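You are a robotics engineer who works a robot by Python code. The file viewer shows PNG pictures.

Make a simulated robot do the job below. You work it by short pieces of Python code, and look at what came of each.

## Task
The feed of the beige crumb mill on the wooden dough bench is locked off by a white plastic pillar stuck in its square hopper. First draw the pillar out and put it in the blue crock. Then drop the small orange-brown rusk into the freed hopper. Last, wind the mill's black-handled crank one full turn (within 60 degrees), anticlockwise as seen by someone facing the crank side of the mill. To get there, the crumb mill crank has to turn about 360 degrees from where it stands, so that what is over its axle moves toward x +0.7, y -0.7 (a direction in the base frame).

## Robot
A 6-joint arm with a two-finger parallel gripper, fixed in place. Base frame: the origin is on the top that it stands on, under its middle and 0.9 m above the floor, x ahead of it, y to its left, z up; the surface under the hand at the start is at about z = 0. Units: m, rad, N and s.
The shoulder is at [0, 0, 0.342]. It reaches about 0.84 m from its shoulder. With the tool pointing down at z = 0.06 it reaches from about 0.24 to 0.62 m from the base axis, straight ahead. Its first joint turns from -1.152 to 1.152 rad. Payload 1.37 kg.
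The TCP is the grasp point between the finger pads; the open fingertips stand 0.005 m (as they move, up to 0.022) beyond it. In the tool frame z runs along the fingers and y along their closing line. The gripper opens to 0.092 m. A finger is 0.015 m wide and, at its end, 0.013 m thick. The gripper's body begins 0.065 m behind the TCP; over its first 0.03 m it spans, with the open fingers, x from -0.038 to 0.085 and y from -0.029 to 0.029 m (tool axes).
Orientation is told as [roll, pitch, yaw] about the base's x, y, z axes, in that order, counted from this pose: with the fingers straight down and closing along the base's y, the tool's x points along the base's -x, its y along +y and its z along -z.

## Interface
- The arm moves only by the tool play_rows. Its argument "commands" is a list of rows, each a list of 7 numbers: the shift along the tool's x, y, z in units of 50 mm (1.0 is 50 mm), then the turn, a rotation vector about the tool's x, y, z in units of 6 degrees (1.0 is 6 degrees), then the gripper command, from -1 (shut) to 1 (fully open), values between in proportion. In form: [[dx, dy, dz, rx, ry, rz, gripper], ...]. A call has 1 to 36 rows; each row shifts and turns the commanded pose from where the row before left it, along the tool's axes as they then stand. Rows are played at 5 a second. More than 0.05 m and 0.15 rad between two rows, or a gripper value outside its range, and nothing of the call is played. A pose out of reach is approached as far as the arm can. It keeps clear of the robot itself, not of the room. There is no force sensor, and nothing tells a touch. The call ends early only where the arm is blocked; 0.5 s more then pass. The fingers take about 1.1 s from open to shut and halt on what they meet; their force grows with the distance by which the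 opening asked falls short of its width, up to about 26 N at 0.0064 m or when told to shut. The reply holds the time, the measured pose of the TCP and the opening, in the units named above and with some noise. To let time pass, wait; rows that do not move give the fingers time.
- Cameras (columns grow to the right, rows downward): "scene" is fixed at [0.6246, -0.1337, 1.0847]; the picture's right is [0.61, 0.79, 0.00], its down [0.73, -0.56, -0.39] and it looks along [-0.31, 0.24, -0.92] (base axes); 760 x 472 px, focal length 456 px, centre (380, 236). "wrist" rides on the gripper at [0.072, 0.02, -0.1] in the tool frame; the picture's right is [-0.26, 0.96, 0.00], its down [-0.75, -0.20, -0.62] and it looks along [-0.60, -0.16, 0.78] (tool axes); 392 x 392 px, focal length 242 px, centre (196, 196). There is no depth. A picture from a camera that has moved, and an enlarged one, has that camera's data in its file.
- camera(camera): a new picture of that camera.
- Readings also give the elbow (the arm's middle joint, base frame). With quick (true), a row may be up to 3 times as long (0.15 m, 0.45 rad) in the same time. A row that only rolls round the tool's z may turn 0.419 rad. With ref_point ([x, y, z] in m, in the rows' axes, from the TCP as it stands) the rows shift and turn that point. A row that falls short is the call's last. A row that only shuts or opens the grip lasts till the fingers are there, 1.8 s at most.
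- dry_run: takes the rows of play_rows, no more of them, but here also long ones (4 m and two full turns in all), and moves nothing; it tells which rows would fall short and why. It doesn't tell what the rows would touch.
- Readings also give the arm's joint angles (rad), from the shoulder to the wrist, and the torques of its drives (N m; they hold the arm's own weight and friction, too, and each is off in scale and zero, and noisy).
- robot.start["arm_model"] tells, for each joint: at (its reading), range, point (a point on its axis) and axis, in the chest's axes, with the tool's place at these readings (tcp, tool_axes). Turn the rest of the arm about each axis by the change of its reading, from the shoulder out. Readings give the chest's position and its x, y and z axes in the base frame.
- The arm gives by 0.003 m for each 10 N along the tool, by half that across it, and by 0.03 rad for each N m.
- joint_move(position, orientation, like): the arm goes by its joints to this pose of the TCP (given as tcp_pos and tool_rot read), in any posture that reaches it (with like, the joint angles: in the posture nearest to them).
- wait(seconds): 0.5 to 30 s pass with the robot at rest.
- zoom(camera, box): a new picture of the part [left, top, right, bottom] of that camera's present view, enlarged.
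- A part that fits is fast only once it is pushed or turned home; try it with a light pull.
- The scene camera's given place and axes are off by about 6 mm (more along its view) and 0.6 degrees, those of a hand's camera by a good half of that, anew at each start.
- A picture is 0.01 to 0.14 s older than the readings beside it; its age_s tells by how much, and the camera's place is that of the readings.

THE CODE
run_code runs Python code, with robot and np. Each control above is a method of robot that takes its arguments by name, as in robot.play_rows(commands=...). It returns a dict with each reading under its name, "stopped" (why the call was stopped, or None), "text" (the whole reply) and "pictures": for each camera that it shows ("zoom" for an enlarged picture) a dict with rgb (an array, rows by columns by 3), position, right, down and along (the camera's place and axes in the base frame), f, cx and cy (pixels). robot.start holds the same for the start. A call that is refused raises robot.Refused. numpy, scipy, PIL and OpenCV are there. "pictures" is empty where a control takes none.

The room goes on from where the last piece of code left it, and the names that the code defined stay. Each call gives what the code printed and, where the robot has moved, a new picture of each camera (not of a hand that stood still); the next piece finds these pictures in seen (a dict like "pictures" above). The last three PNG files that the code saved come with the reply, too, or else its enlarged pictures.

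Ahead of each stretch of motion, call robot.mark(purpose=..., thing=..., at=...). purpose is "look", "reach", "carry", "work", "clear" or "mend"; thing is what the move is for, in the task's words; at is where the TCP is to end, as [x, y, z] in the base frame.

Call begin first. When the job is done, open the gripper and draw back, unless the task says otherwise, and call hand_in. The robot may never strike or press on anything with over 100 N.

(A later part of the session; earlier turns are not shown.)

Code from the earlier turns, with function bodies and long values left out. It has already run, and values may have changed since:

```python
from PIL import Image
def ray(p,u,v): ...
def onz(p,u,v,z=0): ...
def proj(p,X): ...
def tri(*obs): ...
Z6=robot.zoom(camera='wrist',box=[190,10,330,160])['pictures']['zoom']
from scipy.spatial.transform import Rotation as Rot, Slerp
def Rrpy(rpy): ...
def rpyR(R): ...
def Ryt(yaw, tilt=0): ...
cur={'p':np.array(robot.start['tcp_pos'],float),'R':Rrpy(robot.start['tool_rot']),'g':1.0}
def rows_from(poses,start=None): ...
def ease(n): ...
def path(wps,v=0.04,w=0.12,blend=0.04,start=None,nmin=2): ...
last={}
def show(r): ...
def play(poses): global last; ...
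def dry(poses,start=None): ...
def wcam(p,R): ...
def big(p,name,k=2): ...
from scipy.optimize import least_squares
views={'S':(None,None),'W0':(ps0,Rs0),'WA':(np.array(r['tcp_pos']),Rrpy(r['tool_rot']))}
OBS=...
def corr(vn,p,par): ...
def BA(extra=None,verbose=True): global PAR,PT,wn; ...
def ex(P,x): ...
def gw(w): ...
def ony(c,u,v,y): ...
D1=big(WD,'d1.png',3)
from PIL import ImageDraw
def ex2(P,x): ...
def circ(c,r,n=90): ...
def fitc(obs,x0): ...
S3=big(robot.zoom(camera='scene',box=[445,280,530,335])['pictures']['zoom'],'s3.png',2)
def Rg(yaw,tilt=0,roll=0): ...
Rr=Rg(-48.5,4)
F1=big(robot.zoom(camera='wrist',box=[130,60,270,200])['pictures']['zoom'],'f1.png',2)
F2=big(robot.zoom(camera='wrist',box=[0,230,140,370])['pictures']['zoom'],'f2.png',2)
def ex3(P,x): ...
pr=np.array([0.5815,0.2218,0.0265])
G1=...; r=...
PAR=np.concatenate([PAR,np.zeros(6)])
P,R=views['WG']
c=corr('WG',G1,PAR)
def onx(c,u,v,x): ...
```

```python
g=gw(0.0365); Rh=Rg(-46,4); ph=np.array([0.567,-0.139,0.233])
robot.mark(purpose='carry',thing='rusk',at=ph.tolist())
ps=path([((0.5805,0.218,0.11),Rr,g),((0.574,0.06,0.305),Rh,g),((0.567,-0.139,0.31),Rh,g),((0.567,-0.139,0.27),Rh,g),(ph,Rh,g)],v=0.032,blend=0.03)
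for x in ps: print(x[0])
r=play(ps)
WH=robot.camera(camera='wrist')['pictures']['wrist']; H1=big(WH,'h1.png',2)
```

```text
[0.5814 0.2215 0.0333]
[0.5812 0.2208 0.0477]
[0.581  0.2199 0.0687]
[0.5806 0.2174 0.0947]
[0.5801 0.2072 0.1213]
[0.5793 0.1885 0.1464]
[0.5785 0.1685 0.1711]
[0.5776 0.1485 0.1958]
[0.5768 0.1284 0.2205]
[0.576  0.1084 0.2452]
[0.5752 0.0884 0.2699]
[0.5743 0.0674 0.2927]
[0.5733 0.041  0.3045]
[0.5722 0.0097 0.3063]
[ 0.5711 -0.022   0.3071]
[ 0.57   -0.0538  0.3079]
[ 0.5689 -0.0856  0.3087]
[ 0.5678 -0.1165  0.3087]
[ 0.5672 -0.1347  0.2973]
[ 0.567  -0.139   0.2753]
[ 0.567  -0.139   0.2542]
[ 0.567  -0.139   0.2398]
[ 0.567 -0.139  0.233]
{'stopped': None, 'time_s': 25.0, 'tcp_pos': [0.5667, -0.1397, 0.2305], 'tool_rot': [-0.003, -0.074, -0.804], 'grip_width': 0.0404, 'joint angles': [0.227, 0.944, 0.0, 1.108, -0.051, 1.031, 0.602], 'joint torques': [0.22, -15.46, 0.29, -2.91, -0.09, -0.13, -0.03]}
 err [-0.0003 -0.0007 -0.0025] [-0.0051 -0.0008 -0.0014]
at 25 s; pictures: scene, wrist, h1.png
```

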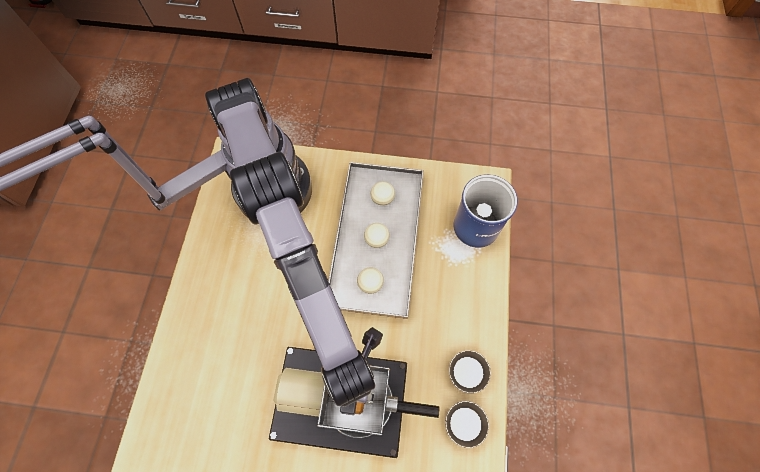

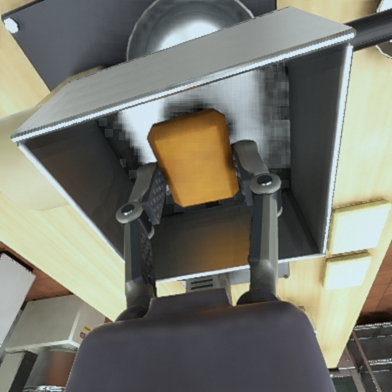

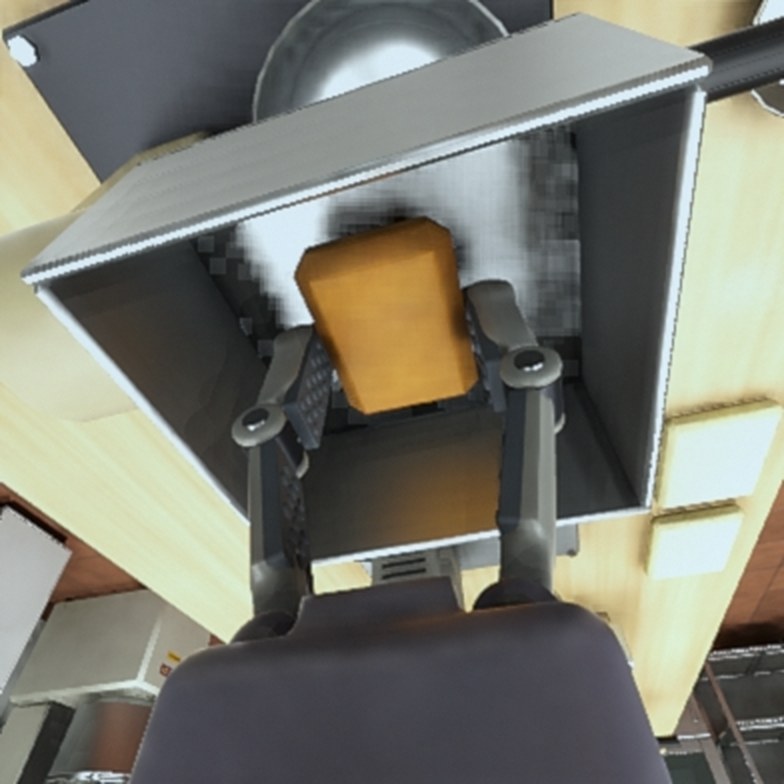

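```python
robot.mark(purpose='clear',thing='rusk',at=ph.tolist())
r=play([(cur['p'],cur['R'],gw(0.054))])
AM=robot.start['arm_model']; CH=np.array([-0.0002,-0.0003,0.3411])
def fk(q):
    T=np.eye(4); pts=[]
    for i in range(7):
        ax=np.array(AM['axis'][i]); pt=np.array(AM['point'][i]); pts.append(T[:3,:3]@pt+T[:3,3]+CH)
        if np.linalg.norm(ax)<0.5: continue
        Rm=Rot.from_rotvec(ax/np.linalg.norm(ax)*(q[i]-AM['at'][i])).as_matrix()
        M=np.eye(4); M[:3,:3]=Rm; M[:3,3]=pt-Rm@pt; T=T@M
    return T[:3,:3]@np.array(AM['tcp'])+T[:3,3]+CH,T[:3,:3]@np.array(AM['tool_axes']).T,pts
def ik(p,R,q0):
    idx=[0,1,3,4,5,6]
    def f(x):
        q=np.zeros(7); q[idx]=x; P,Q,_=fk(q); return np.concatenate([P-p,0.2*Rot.from_matrix(Q@R.T).as_rotvec()])
    s=least_squares(f,np.array(q0)[idx]); q=np.zeros(7); q[idx]=s.x; return q,np.linalg.norm(s.fun)
print(fk(r['joint angles'])[0],r['tcp_pos'])
ang=np.radians(45.0); av=np.array([np.cos(ang),np.sin(ang),0]); bv=np.array([np.sin(ang),-np.cos(ang),0]); zv=np.array([0,0,1.])
hub=np.array([0.6218,-0.0843,0.158]); rad=0.0695
def Rk(t):
    z=bv*np.sin(np.radians(t))-zv*np.cos(np.radians(t)); return np.stack([av,np.cross(z,av),z],1)
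def hp(th,s=0.058): return hub+s*av+rad*(-np.sin(th)*bv-np.cos(th)*zv)
for t in (35,42):
    q=[0,1.2,0,0.8,0.5,0.8,2.0]
    for th in range(0,361,30):
        q,e=ik(hp(np.radians(th)),Rk(t),q); pts=fk(q)[2]; print(t,th,q.round(2),round(e,4),pts[5].round(3))
```

```text
{'stopped': None, 'time_s': 25.6, 'tcp_pos': [0.5667, -0.1398, 0.2305], 'tool_rot': [-0.003, -0.074, -0.804], 'grip_width': 0.0543, 'joint angles': [0.227, 0.944, 0.0, 1.108, -0.051, 1.031, 0.602], 'joint torques': [-0.11, -14.88, 0.24, -3.05, -0.11, -0.02, -0.01]}
 err [-0.0003 -0.0008 -0.0025] [-0.0051 -0.0008 -0.0014]
[ 0.5663 -0.1399  0.2299] [0.5667, -0.1398, 0.2305]
35 0 [-0.06  1.29  0.    0.99 -0.86  0.6   3.08] 0.0 [0.584 0.035 0.247]
35 30 [-0.11  1.21  0.    1.17 -0.97  0.57  3.25] 0.0 [0.56  0.06  0.257]
35 60 [-0.14  1.12  0.    1.29 -1.    0.58  3.32] 0.0 [0.542 0.078 0.282]
35 90 [-0.16  1.04  0.    1.34 -0.95  0.61  3.28] 0.0 [0.535 0.085 0.317]
35 120 [-0.14  0.98  0.    1.31 -0.87  0.65  3.16] 0.0 [0.542 0.078 0.352]
35 150 [-0.11  0.98  0.    1.2  -0.77  0.7   3.  ] 0.0 [0.56  0.06  0.377]
35 180 [-0.06  1.04  0.    1.04 -0.68  0.75  2.85] 0.0 [0.584 0.035 0.386]
35 210 [-0.02  1.14  0.    0.84 -0.61  0.81  2.73] 0.0 [0.609 0.011 0.377]
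35 240 [ 0.01  1.27  0.    0.64 -0.56  0.85  2.64] 0.0 [ 0.627 -0.007  0.352]
35 270 [ 0.02  1.38  0.    0.53 -0.56  0.85  2.63] 0.0 [ 0.633 -0.014  0.317]
35 300 [ 0.01  1.4   0.    0.6  -0.61  0.77  2.71] 0.0 [ 0.627 -0.007  0.282]
35 330 [-0.02  1.36  0.    0.79 -0.72  0.67  2.88] 0.0 [0.609 0.011 0.257]
35 360 [-0.06  1.29  0.    0.99 -0.86  0.6   3.08] 0.0 [0.584 0.035 0.247]
42 0 [-0.09  1.29  0.    1.07 -1.17  0.59  3.39] 0.0 [0.571 0.048 0.233]
42 30 [-0.13  1.21  0.    1.23 -1.26  0.59  3.55] 0.0 [0.546 0.073 0.242]
42 60 [-0.17  1.13  0.    1.34 -1.28  0.61  3.6 ] 0.0 [0.529 0.091 0.267]
42 90 [-0.19  1.04  0.    1.39 -1.23  0.63  3.55] 0.0 [0.522 0.098 0.302]
42 120 [-0.17  0.98  0.    1.37 -1.13  0.65  3.42] 0.0 [0.529 0.091 0.337]
42 150 [-0.13  0.98  0.    1.28 -1.03  0.67  3.26] 0.0 [0.546 0.073 0.362]
42 180 [-0.09  1.02  0.    1.13 -0.93  0.69  3.1 ] 0.0 [0.571 0.048 0.372]
42 210 [-0.04  1.11  0.    0.96 -0.85  0.71  2.96] 0.0 [0.596 0.024 0.362]
42 240 [-0.01  1.23  0.    0.8  -0.8   0.73  2.88] 0.0 [0.614 0.006 0.337]
42 270 [ 0.    1.32  0.    0.71 -0.81  0.71  2.88] 0.0 [ 0.62  -0.001  0.302]
42 300 [-0.01  1.36  0.    0.75 -0.88  0.67  2.98] 0.0 [0.614 0.006 0.267]
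42 330 [-0.04  1.34  0.    0.89 -1.02  0.62  3.17] 0.0 [0.596 0.024 0.242]
42 360 [-0.09  1.29  0.    1.07 -1.17  0.59  3.39] 0.0 [0.571 0.048 0.233]
at 26 s; pictures: scene, wrist
```

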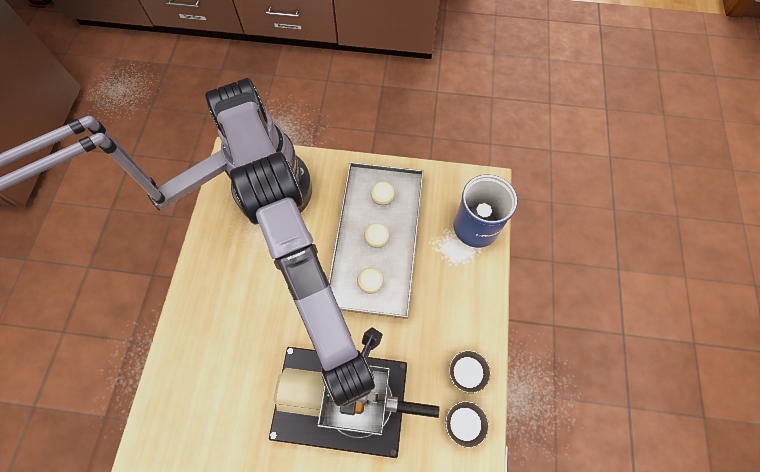

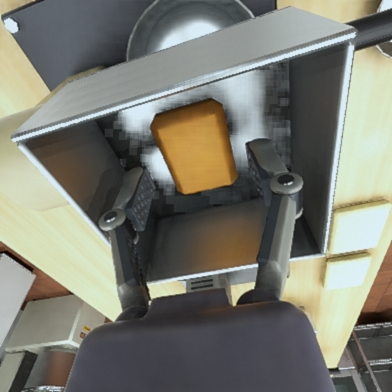

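```python
def tilt(th): return 25-11*np.sin(th)
q=[0,1.2,0,0.8,-0.5,0.8,2.6]
for th in range(0,361,30):
    t=np.radians(th); q,e=ik(hp(t),Rk(tilt(t)),q); pts=fk(q)[2]; print(th,round(tilt(t),1),q.round(2),round(e,4),pts[5].round(3))
hc=np.array([0.5675,-0.139,0])
def dbox(X,lo,hi):
    L=np.stack([(X-hc)@av,(X-hc)@bv,X[:,2]],1); return np.linalg.norm(np.maximum(0,np.maximum(np.array(lo)-L,L-np.array(hi))),axis=1)
def grid(x,y,z): return np.array([[i,j,k] for i in np.linspace(*x,5) for j in np.linspace(*y,5) for k in np.linspace(*z,5)])
def clear(p,R,g,q):
    w=(g+1)/2*0.092/2
    fing=np.vstack([grid((-.008,.008),(w,w+.02),(-.065,.02)),grid((-.008,.008),(-w-.02,-w),(-.065,.02))])
    body=np.vstack([grid((-.038,.085),(-.03,.035),(-.095,-.065)),grid((-.06,.09),(-.035,.035),(-.13,-.095)),grid((-.04,.04),(-.04,.04),(-.2,-.13))])
    out=[]
    for G in (fing,body):
        X=p+G@R.T
        out.append(min(dbox(X,(-.055,-.055,.11),(.055,.055,.253)).min(),dbox(X,(.05,-.016,.075),(.078,.016,.174)).min()))
    pts=fk(q)[2]; X=np.linspace(pts[4],pts[5],12); out.append(dbox(X,(-.055,-.055,.11),(.055,.055,.253)).min())
    return np.round(out,3)
def check(ps,q=None):
    q=q if q is not None else last['joint angles']
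    for p,R,g in ps:
        q,e=ik(p,R,q); print(p.round(3),round(g,2),q.round(2),round(e,4),clear(p,R,g,q))
R1=Rk(25); pre=hp(0)-0.06*R1[:,2]; go=gw(0.06)
Rm=Slerp([0,1],Rot.from_matrix([Rh,R1]))(0.7).as_matrix()
psK=path([((0.567,-0.139,0.27),Rh,gw(0.054)),((0.567,-0.139,0.305),Rh,gw(0.054)),((0.618,-0.015,0.295),Rm,go),(hp(0)-0.14*R1[:,2],R1,go),(pre,R1,go)],v=0.032,w=0.125,blend=0.025)
check(psK); dry(psK)
```

```text
0 25.0 [-0.02  1.33  0.    0.84 -0.48  0.72  2.71] 0.0 [0.605 0.015 0.264]
30 19.5 [-0.05  1.25  0.    0.96 -0.38  0.73  2.66] 0.0 [0.592 0.027 0.281]
60 15.5 [-0.06  1.16  0.    1.05 -0.29  0.77  2.61] 0.0 [0.584 0.036 0.31 ]
90 14.0 [-0.07  1.09  0.    1.08 -0.25  0.83  2.58] 0.0 [0.581 0.039 0.346]
120 15.5 [-0.06  1.05  0.    1.05 -0.26  0.88  2.57] 0.0 [0.584 0.036 0.38 ]
150 19.5 [-0.05  1.05  0.    0.96 -0.32  0.92  2.57] 0.0 [0.592 0.027 0.401]
180 25.0 [-0.02  1.09  0.    0.86 -0.39  0.92  2.58] 0.0 [0.605 0.015 0.403]
210 30.5 [-0.    1.18  0.    0.74 -0.48  0.89  2.6 ] 0.0 [0.618 0.002 0.385]
240 34.5 [ 0.01  1.28  0.    0.63 -0.55  0.86  2.63] 0.0 [ 0.628 -0.008  0.353]
270 36.0 [ 0.02  1.37  0.    0.56 -0.59  0.83  2.66] 0.0 [ 0.631 -0.012  0.315]
300 34.5 [ 0.01  1.4   0.    0.59 -0.59  0.78  2.69] 0.0 [ 0.628 -0.008  0.283]
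330 30.5 [-0.    1.39  0.    0.7  -0.56  0.74  2.72] 0.0 [0.618 0.002 0.265]
360 25.0 [-0.02  1.33  0.    0.84 -0.48  0.72  2.71] 0.0 [0.605 0.015 0.264]
[ 0.567 -0.139  0.24 ] 0.17 [ 0.23  0.93  0.    1.09 -0.04  1.06  0.6 ] 0.0 [0.    0.048 0.181]
[ 0.567 -0.139  0.256] 0.17 [ 0.23  0.92  0.    1.07 -0.04  1.1   0.59] 0.0 [0.    0.064 0.196]
[ 0.567 -0.139  0.278] 0.17 [ 0.23  0.89  0.    1.04 -0.04  1.15  0.59] 0.0 [0.005 0.086 0.219]
[ 0.568 -0.136  0.299] 0.17 [ 0.22  0.87  0.    1.01 -0.04  1.2   0.62] 0.0 [0.025 0.106 0.239]
[ 0.573 -0.125  0.304] 0.19 [ 0.2   0.86  0.    1.02 -0.04  1.18  0.73] 0.0 [0.029 0.111 0.244]
[ 0.578 -0.111  0.303] 0.2 [ 0.18  0.85  0.    1.04 -0.04  1.13  0.88] 0.0 [0.026 0.109 0.242]
[ 0.584 -0.097  0.302] 0.22 [ 0.15  0.84  0.    1.07 -0.05  1.08  1.03] 0.0 [0.023 0.107 0.24 ]
[ 0.59  -0.083  0.301] 0.23 [ 0.12  0.84  0.    1.09 -0.07  1.04  1.19] 0.0 [0.02  0.105 0.238]
[ 0.596 -0.07   0.299] 0.25 [ 0.09  0.83  0.    1.1  -0.09  1.01  1.36] 0.0 [0.018 0.104 0.236]
[ 0.601 -0.056  0.298] 0.26 [ 0.06  0.83  0.    1.11 -0.12  0.98  1.52] 0.0 [0.016 0.103 0.235]
[ 0.607 -0.042  0.297] 0.28 [ 0.03  0.84  0.    1.1  -0.16  0.95  1.7 ] 0.0 [0.018 0.103 0.235]
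[ 0.613 -0.028  0.296] 0.29 [-0.01  0.85  0.    1.1  -0.2   0.94  1.87] 0.0 [0.033 0.101 0.237]
[ 0.617 -0.017  0.29 ] 0.3 [-0.04  0.86  0.    1.1  -0.25  0.92  2.05] 0.0 [0.048 0.097 0.235]
[ 0.619 -0.011  0.273] 0.3 [-0.06  0.88  0.    1.13 -0.31  0.87  2.24] 0.0 [0.057 0.084 0.221]
[ 0.62  -0.008  0.252] 0.3 [-0.07  0.91  0.    1.15 -0.37  0.82  2.43] 0.0 [0.064 0.071 0.205]
[ 0.62  -0.004  0.231] 0.3 [-0.09  0.94  0.    1.17 -0.44  0.79  2.62] 0.0 [0.071 0.06  0.191]
[ 0.624 -0.005  0.208] 0.3 [-0.09  0.99  0.    1.16 -0.48  0.76  2.75] 0.0 [0.057 0.048 0.174]
[ 0.631 -0.012  0.184] 0.3 [-0.08  1.05  0.    1.12 -0.5   0.74  2.77] 0.0 [0.049 0.034 0.151]
[ 0.638 -0.019  0.163] 0.3 [-0.07  1.1   0.    1.08 -0.5   0.73  2.76] 0.0 [0.049 0.021 0.133]
[ 0.643 -0.023  0.149] 0.3 [-0.06  1.14  0.    1.05 -0.5   0.72  2.76] 0.0 [0.049 0.02  0.121]
[ 0.645 -0.025  0.143] 0.3 [-0.06  1.16  0.    1.03 -0.5   0.72  2.75] 0.0 [0.049 0.02  0.116]
every row is in reach
at 26 s; pictures: scene, wrist
```

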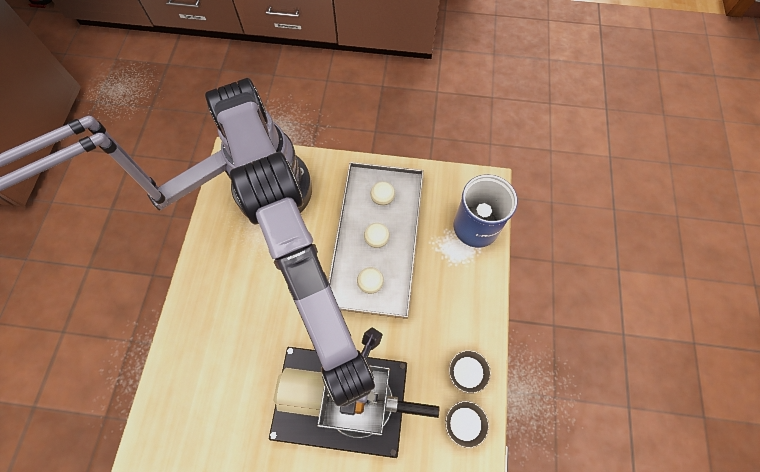

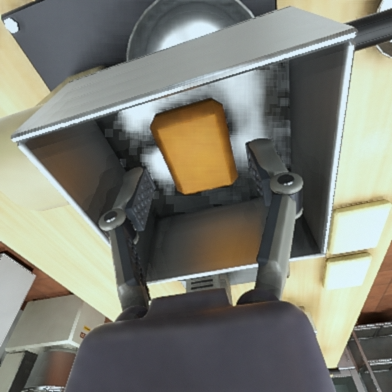

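```python
robot.mark(purpose='reach',thing='black crank handle',at=hp(0).tolist())
psK=path([((0.567,-0.139,0.27),Rh,gw(0.054)),((0.567,-0.139,0.31),Rh,gw(0.054)),((0.618,-0.015,0.302),Rm,go),(hp(0)-0.14*R1[:,2],R1,go),(pre,R1,go)],v=0.032,w=0.125,blend=0.025)
r=play(psK)
WI=robot.camera(camera='wrist')['pictures']['wrist']; views['WI']=(np.array(r['tcp_pos']),Rrpy(r['tool_rot']))
I1=big(robot.zoom(camera='wrist',box=[70,70,320,320])['pictures']['zoom'],'i1.png',3)
S6=big(robot.zoom(camera='scene',box=[290,330,490,455])['pictures']['zoom'],'s6.png',2)
```

```text
{'stopped': None, 'time_s': 30.3, 'tcp_pos': [0.6445, -0.0253, 0.1406], 'tool_rot': [0.434, -0.005, -2.354], 'grip_width': 0.0598, 'joint angles': [-0.056, 1.164, 0.0, 1.026, -0.501, 0.717, 2.751], 'joint torques': [-0.48, -16.64, 0.38, -2.71, -0.39, -0.25, 0.07]}
 err [-0.0004  0.0001 -0.0023] [-0.0019  0.0052  0.0022]
at 30 s; pictures: scene, wrist, i1.png, s6.png
```

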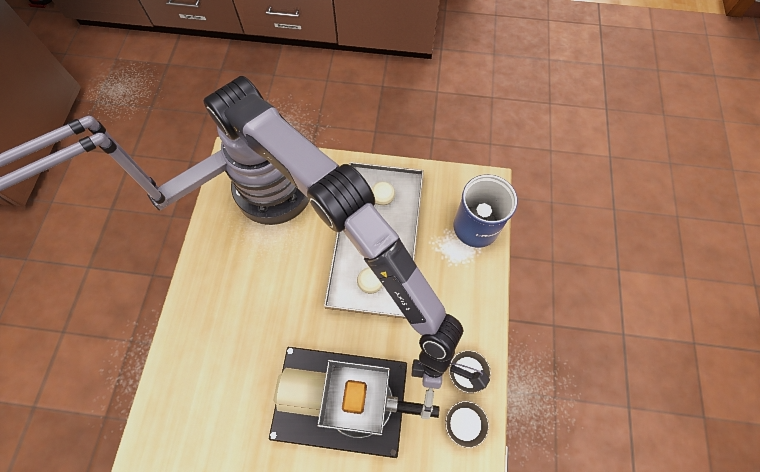

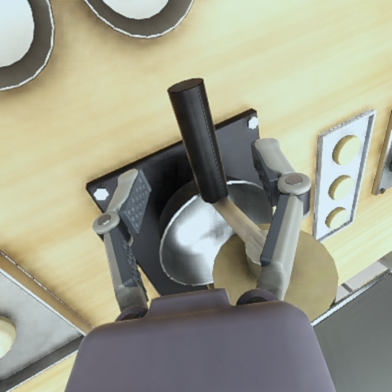

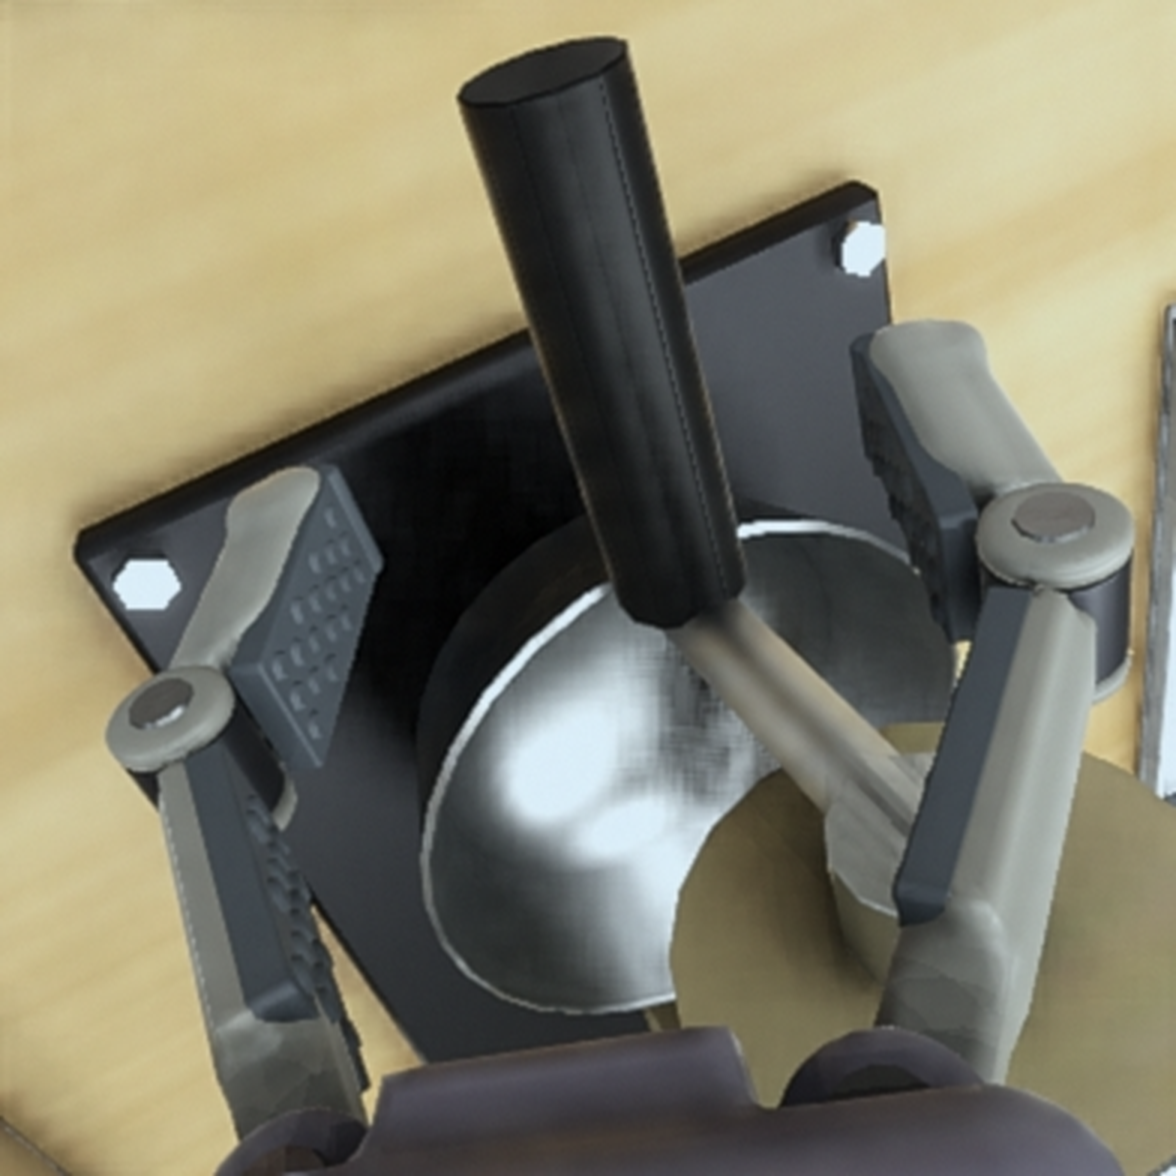

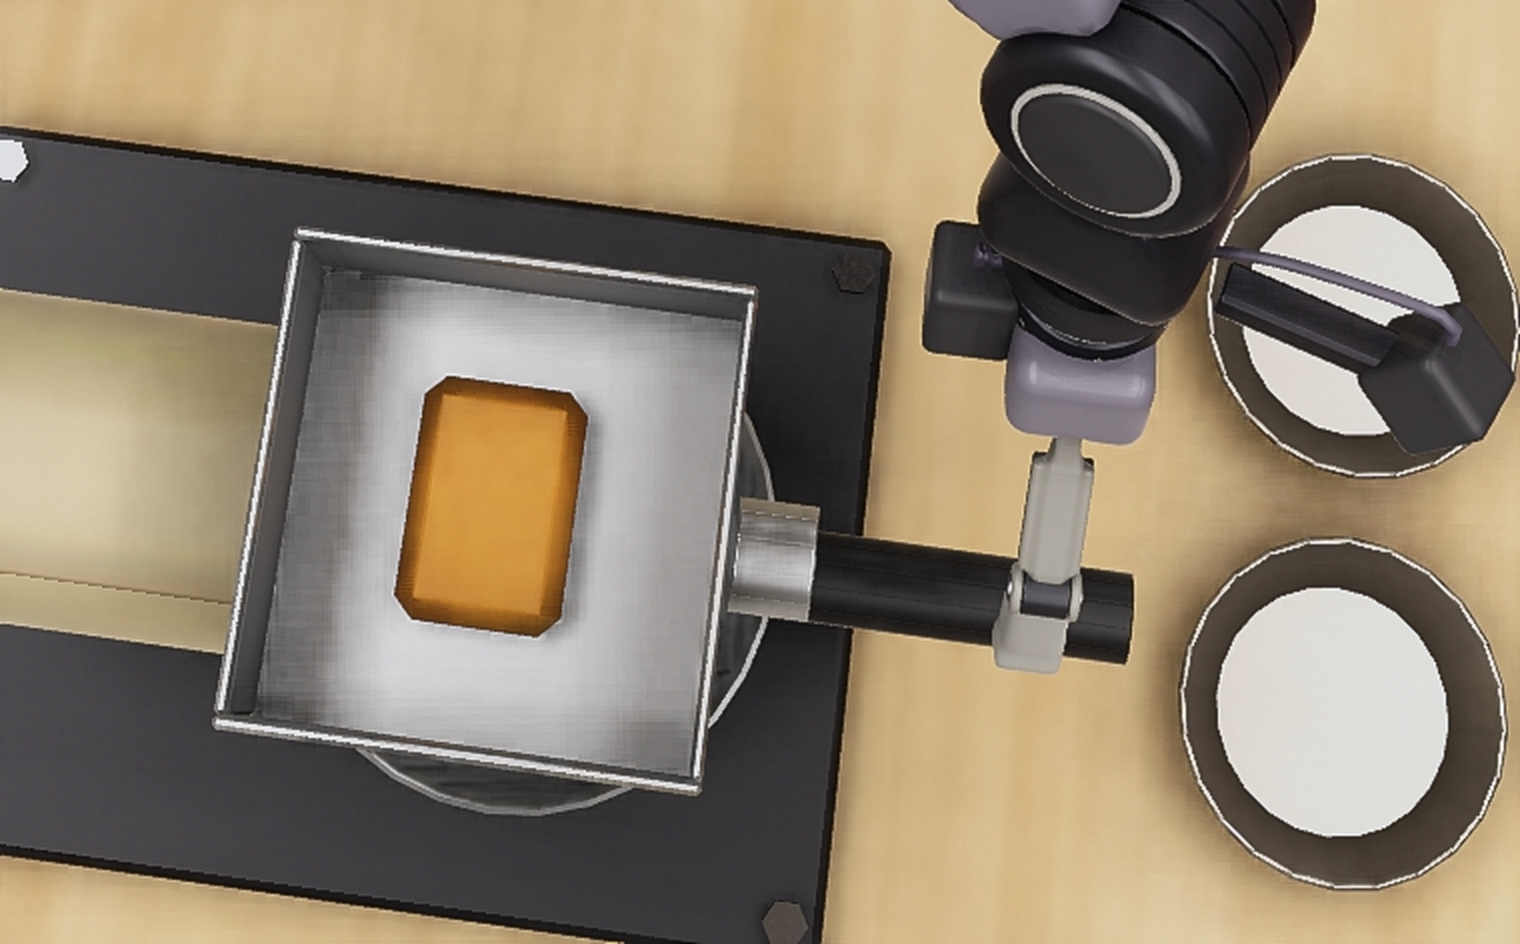

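```python
OBS['hend'].append(('WI',I1,544,72)); OBS['b3'].append(('WI',I1,147,584)); OBS['b4']=[('S',S6,784,921),('WI',I1,862,248)]
def ex4(P,x): return ex3(P,x)+[(P['b4'][2]-P['b3'][2])/0.0005]
BA(ex4,verbose=False); print(PAR[:12])
for k in ('c1','c2','c3','c4','hend','hub','b1','b3','b4','rusk'): print(k,PT[k])
d=PT['b3']-PT['b1']; print('axis by bolts',np.degrees(np.arctan2(d[1],d[0]))); d=PT['b4']-PT['b3']; print(np.degrees(np.arctan2(d[1],d[0]))+90)
d=PT['c3']-PT['c1']+PT['c4']-PT['c2']; print('by hopper',np.degrees(np.arctan2(d[1],d[0])))
hcc=np.mean([PT[k] for k in ('c1','c2','c3','c4')],0)
for k in ('hend','hub','b3','b4'): print(k,(PT[k]-hcc)@av,(PT[k]-hcc)@bv,PT[k][2])
def ring(c,r,n=60): t=np.linspace(0,2*np.pi,n); return np.array(c)+r*(np.outer(np.cos(t),bv)+np.outer(np.sin(t),zv))
def overlay(vn,p,name,rings,k=None):
    im=Image.fromarray(p['rgb']); k=k or 1
    im=im.resize((int(im.width*k),int(im.height*k)),Image.LANCZOS); dr=ImageDraw.Draw(im); c=corr(vn,p,PAR)
    for X in rings: dr.line([tuple(proj(c,x)) for x in X],fill=(255,0,0),width=1)
    im.save(name)
I2=big(robot.zoom(camera='wrist',box=[200,195,345,340])['pictures']['zoom'],'i2.png',3)
rings=[ring(PT['hub'],0.0145),ring(PT['hub']-0.022*av,0.04),ring(PT['hend'],0.0115),ring(PT['hend']-0.088*av,0.0115)]
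overlay('WI',I2,'o1.png',rings,3); overlay('WD',D1,'o2.png',rings,3)
```

```text
[ 0.0048  0.0018 -0.0038 -0.0013 -0.0058 -0.0044 -0.0029 -0.0017 -0.0002
 -0.0041 -0.0049  0.0013]
c1 [ 0.4936 -0.1379  0.2512]
c2 [ 0.5694 -0.2133  0.2511]
c3 [ 0.5695 -0.0623  0.2513]
c4 [ 0.6443 -0.1374  0.2507]
hend [ 0.6855 -0.0208  0.0889]
hub [ 0.6237 -0.0829  0.1578]
b1 [ 0.3833 -0.1972  0.0178]
b3 [ 0.5659 -0.0154  0.0179]
b4 [ 0.691  -0.141   0.0181]
rusk [0.5833 0.2235 0.015 ]
axis by bolts 44.875718644835636
44.87603167908205
by hopper 45.10340911028861
hend 0.16496576572538826 -0.000474489796392329 0.08892301472081807
hub 0.07731388452799007 -0.0002909684910860022 0.15783141645664708
b3 0.08419834311874416 -0.08885091126595779 0.0179400846295128
b4 0.0838146941655769 0.08846399763126547 0.01805239080902089
at 30 s; pictures: i2.png, o1.png, o2.png
```

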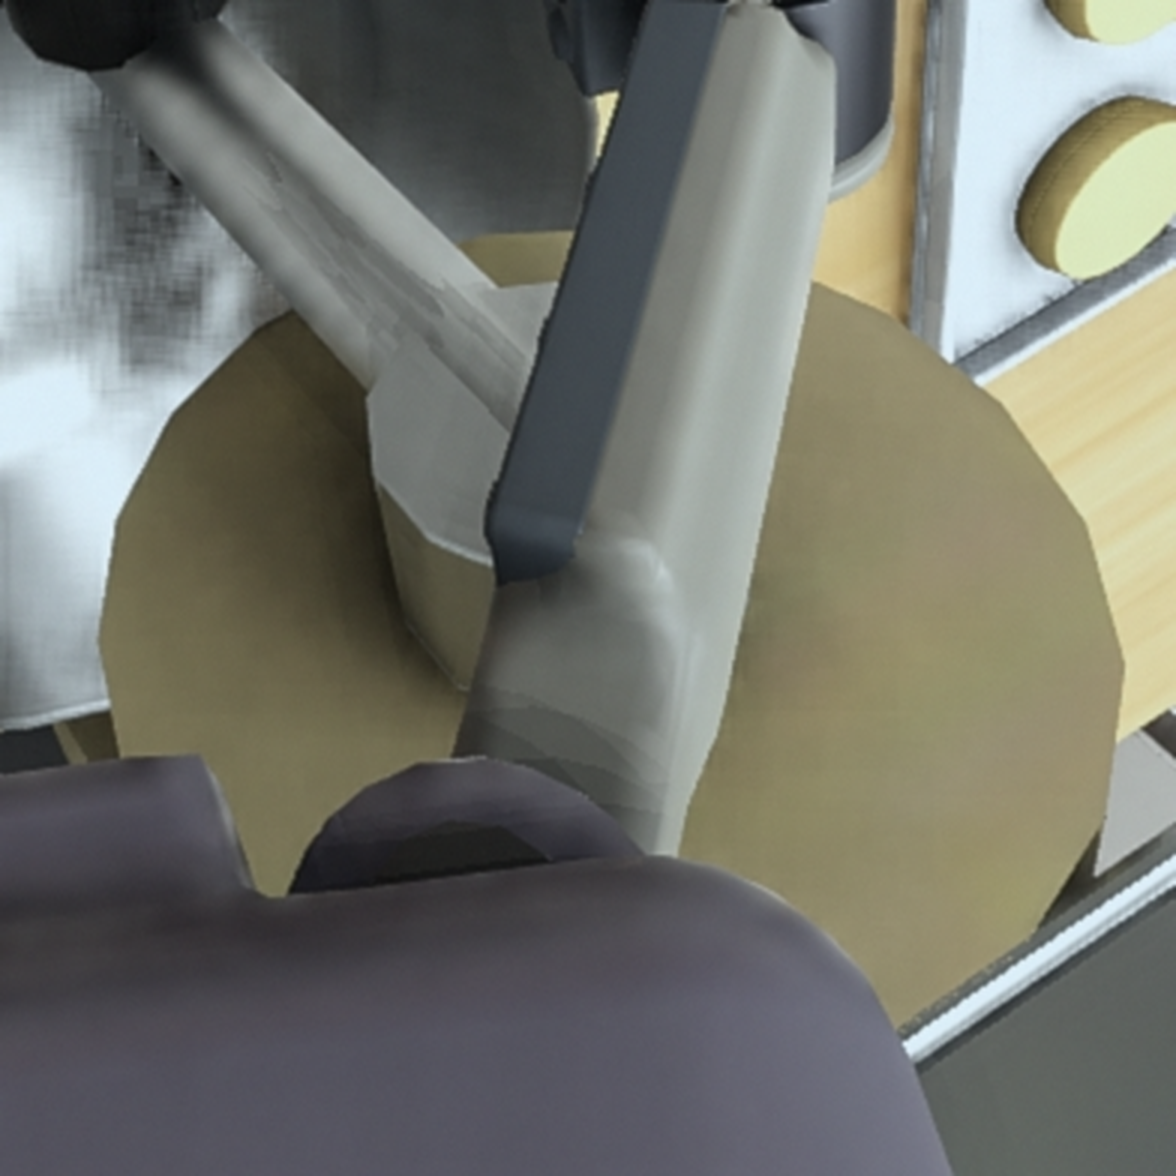

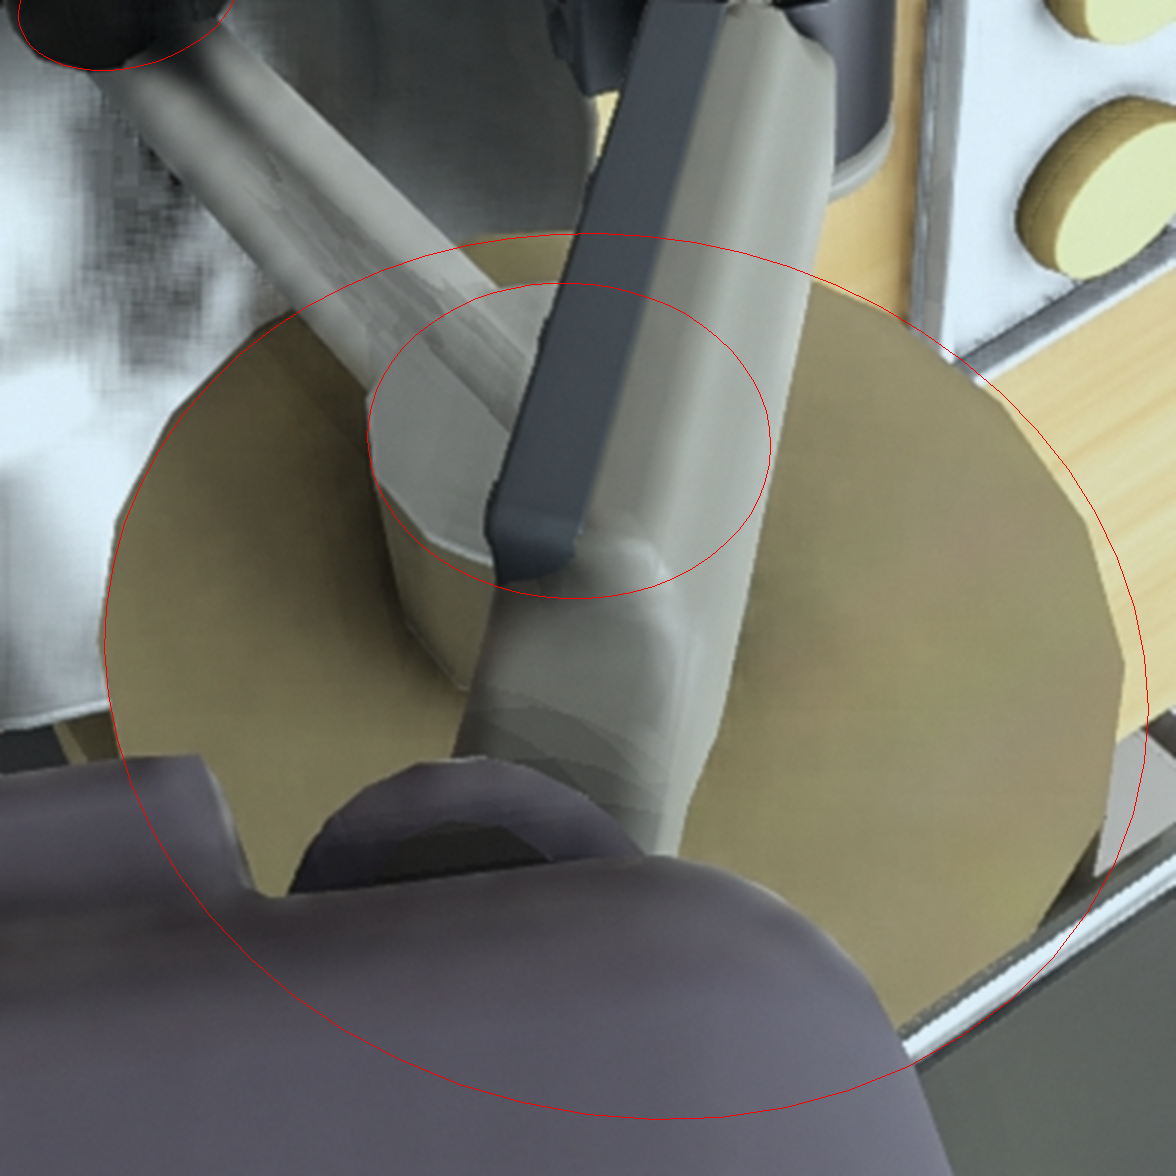

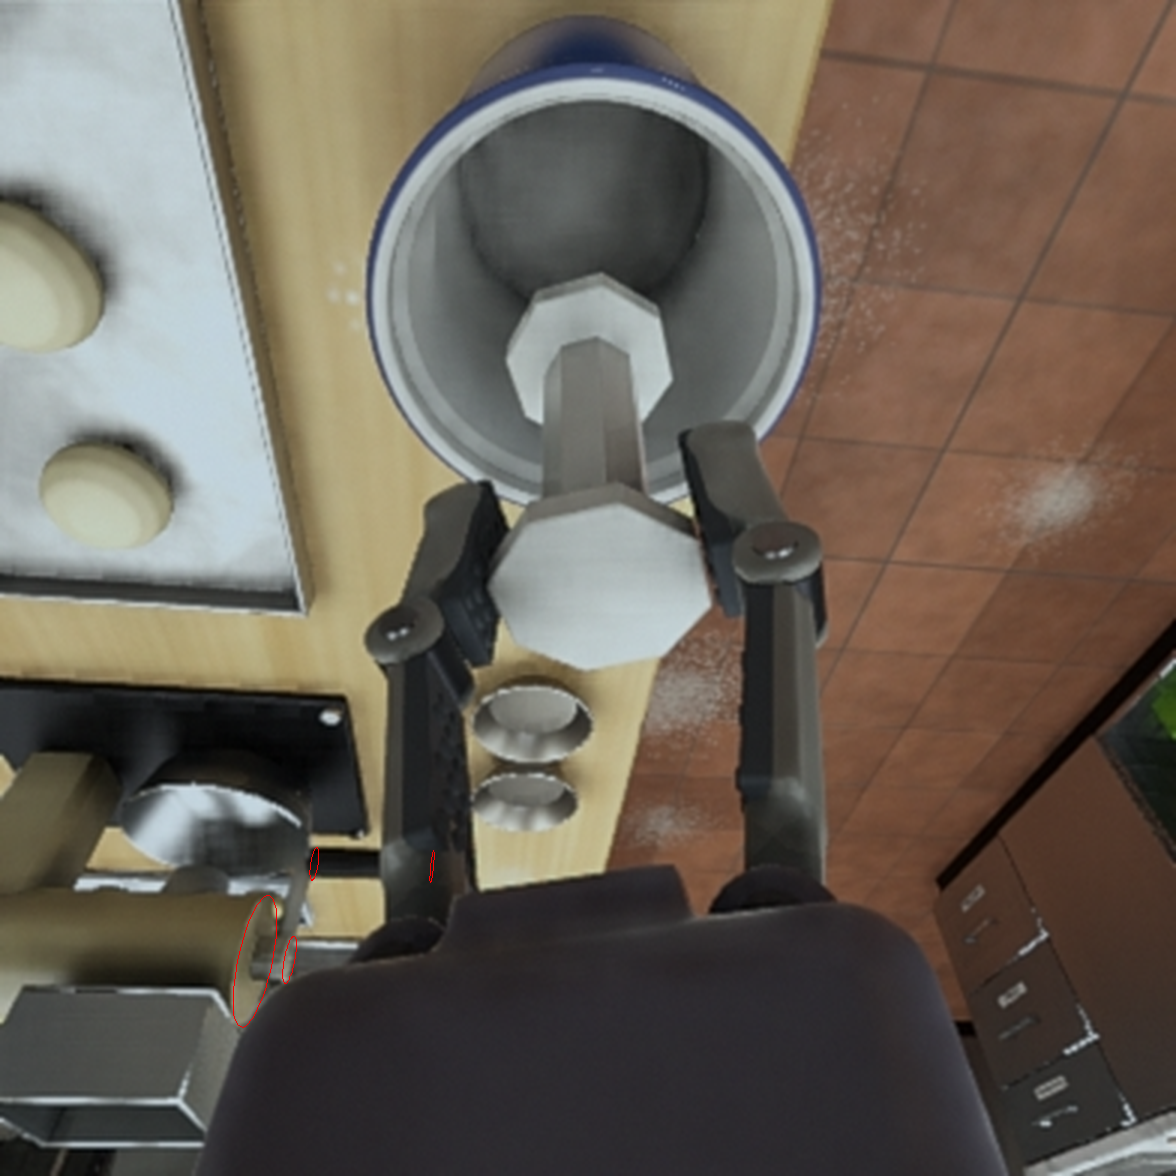

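```python
hub=np.array([0.6234,-0.0828,0.1572]); rad=0.0684; sag=np.array([0.0005,0,0.0022])
robot.mark(purpose='reach',thing='black crank handle',at=hp(0).tolist())
r=play(path([(hp(0)+sag,R1,gw(0.045))],v=0.018))
gk=gw(0.0185)
if not r['stopped']:
    r=play([(cur['p'],cur['R'],gk)])
WJ=robot.camera(camera='wrist')['pictures']['wrist']
J1=big(robot.zoom(camera='wrist',box=[110,60,330,280])['pictures']['zoom'],'j1.png',2)
print(hp(0))
```

```text
{'stopped': None, 'time_s': 31.3, 'tcp_pos': [0.6644, -0.0419, 0.0883], 'tool_rot': [0.433, -0.007, -2.353], 'grip_width': 0.0445, 'joint angles': [-0.026, 1.337, 0.0, 0.819, -0.475, 0.74, 2.693], 'joint torques': [0.01, -17.03, 0.29, -2.78, -0.36, -0.21, 0.07]}
 err [-0.0005 -0.0001 -0.0027] [-0.0026  0.0073  0.0032]
{'stopped': None, 'time_s': 32.5, 'tcp_pos': [0.6642, -0.0419, 0.088], 'tool_rot': [0.433, -0.007, -2.353], 'grip_width': 0.0231, 'joint angles': [-0.028, 1.335, 0.0, 0.822, -0.475, 0.738, 2.695], 'joint torques': [-0.13, -16.87, 0.31, -3.19, -0.39, -0.18, 0.07]}
 err [-0.0007 -0.0001 -0.003 ] [-0.0026  0.0073  0.0032]
[ 0.6644 -0.0418  0.0888]
at 33 s; pictures: scene, wrist, j1.png
```

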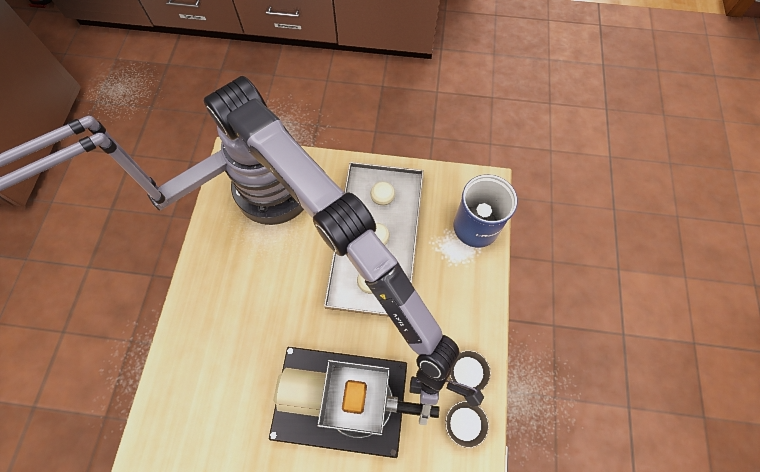

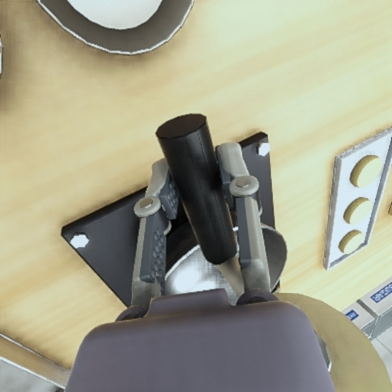

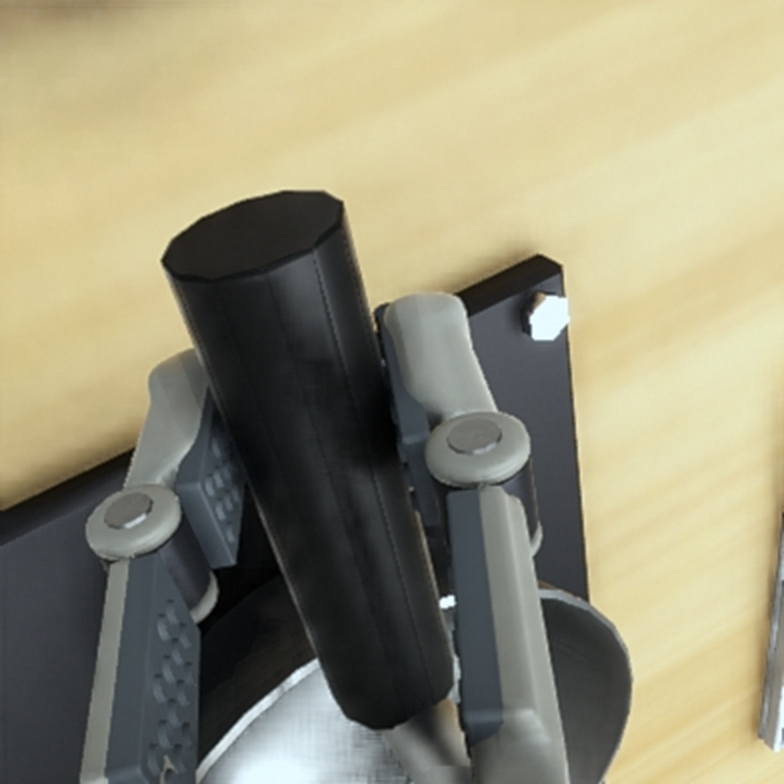

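```python
def arc(a0,a1,n,g): 
    return [(hp(t)+sag,Rk(tilt(t)),g) for t in np.radians(a0+(a1-a0)*ease(n))]
robot.mark(purpose='work',thing='crumb mill crank',at=hp(2*np.pi).tolist())
r=play(arc(0,90,11,gk))
WK=robot.camera(camera='wrist')['pictures']['wrist']
K1=big(robot.zoom(camera='wrist',box=[110,60,330,280])['pictures']['zoom'],'k1.png',2)
S7=big(robot.zoom(camera='scene',box=[290,320,490,445])['pictures']['zoom'],'s7.png',1)
```

```text
{'stopped': None, 'time_s': 35.1, 'tcp_pos': [0.6141, 0.0075, 0.1548], 'tool_rot': [0.233, -0.009, -2.358], 'grip_width': 0.0231, 'joint angles': [-0.07, 1.107, 0.0, 1.056, -0.243, 0.848, 2.576], 'joint torques': [1.51, -20.83, 0.28, -5.67, -1.05, -0.91, 0.01]}
 err [-0.0024  0.0009 -0.0046] [ 0.0017  0.0144 -0.0019]
at 36 s; pictures: scene, wrist, k1.png, s7.png
```

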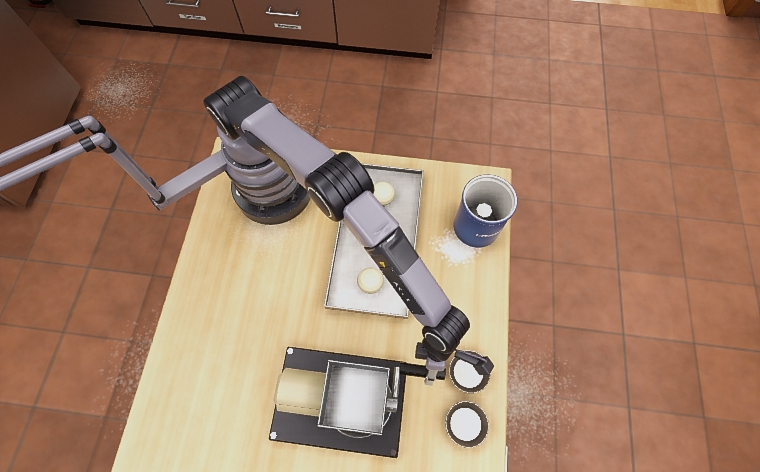

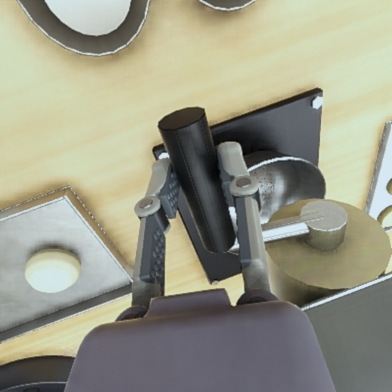

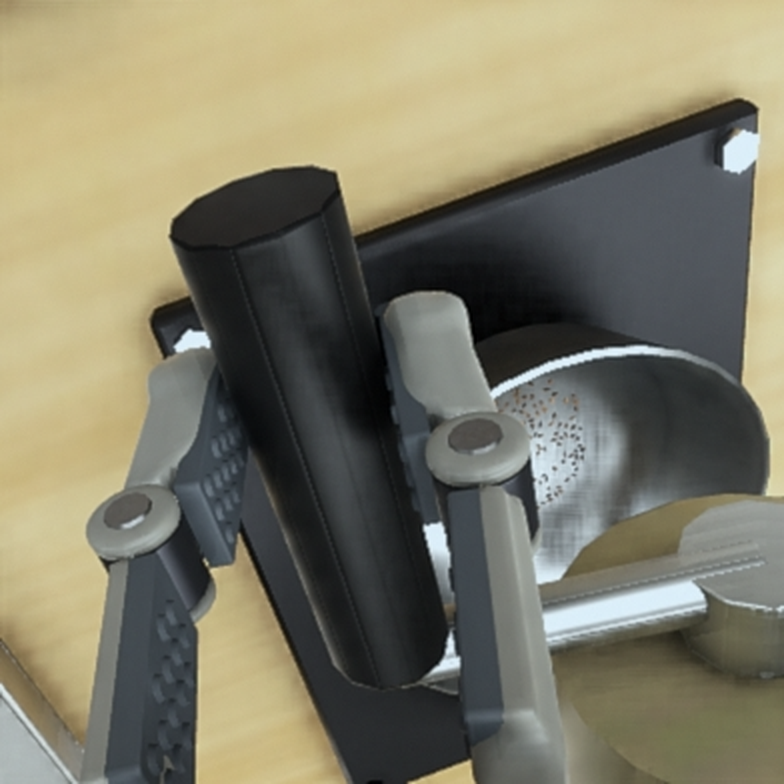

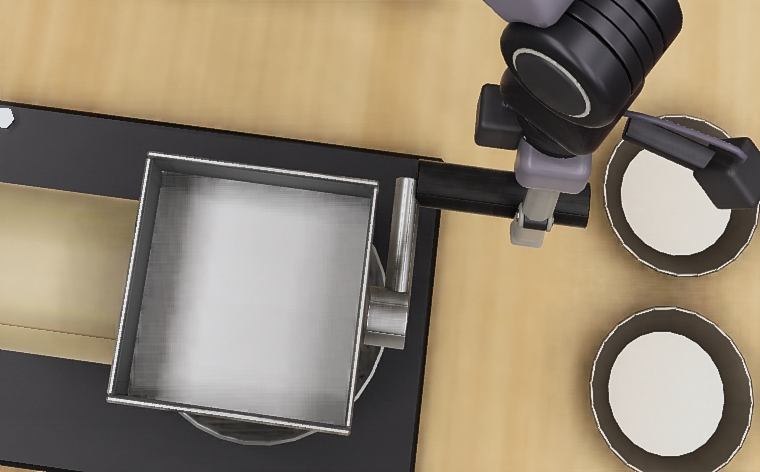

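```python
def reg(name,rr):
    global PAR
    views[name]=(np.array(rr['tcp_pos']),Rrpy(rr['tool_rot']))
    if name not in wn: wn.append(name); PAR=np.concatenate([PAR,np.zeros(6)])
reg('WJ',{'tcp_pos':[0.6642,-0.0419,0.088],'tool_rot':[0.433,-0.007,-2.353]}); reg('WK',r)
def hend(vn,p,u,v):
    c=corr(vn,p,PAR); o,d=ray(c,u,v); X=o+d*((PT['hend']-o)@av)/(d@av); P,R=views[vn]
    e=X-hub; th=np.degrees(np.arctan2(-e@bv,-e[2]))
    print(vn,X,'tool',R.T@(X-P),'r',np.hypot(e@bv,e[2]).round(4),'angle',th.round(1)); return X
hend('WJ',J1,254,235); hend('WK',K1,255,207)
K2=big(robot.zoom(camera='wrist',box=[145,95,225,175])['pictures']['zoom'],'k2.png',2)
Image.fromarray((np.clip((J1['rgb']/255.)**0.5*1.3,0,1)*255).astype('uint8')).crop((65,70,215,220)).resize((784,784),Image.LANCZOS).save('j2.png')
Image.fromarray((np.clip((K1['rgb']/255.)**0.5*1.3,0,1)*255).astype('uint8')).crop((65,70,215,220)).resize((784,784),Image.LANCZOS).save('k3.png')
```

```text
WJ [ 0.6855 -0.0208  0.0922] tool [ 0.03    0.0021 -0.0039] r 0.065 angle -0.1
WK [0.6377 0.027  0.1485] tool [0.0306 0.0014 0.0065] r 0.0681 angle 82.7
at 36 s; pictures: k2.png, j2.png, k3.png
```

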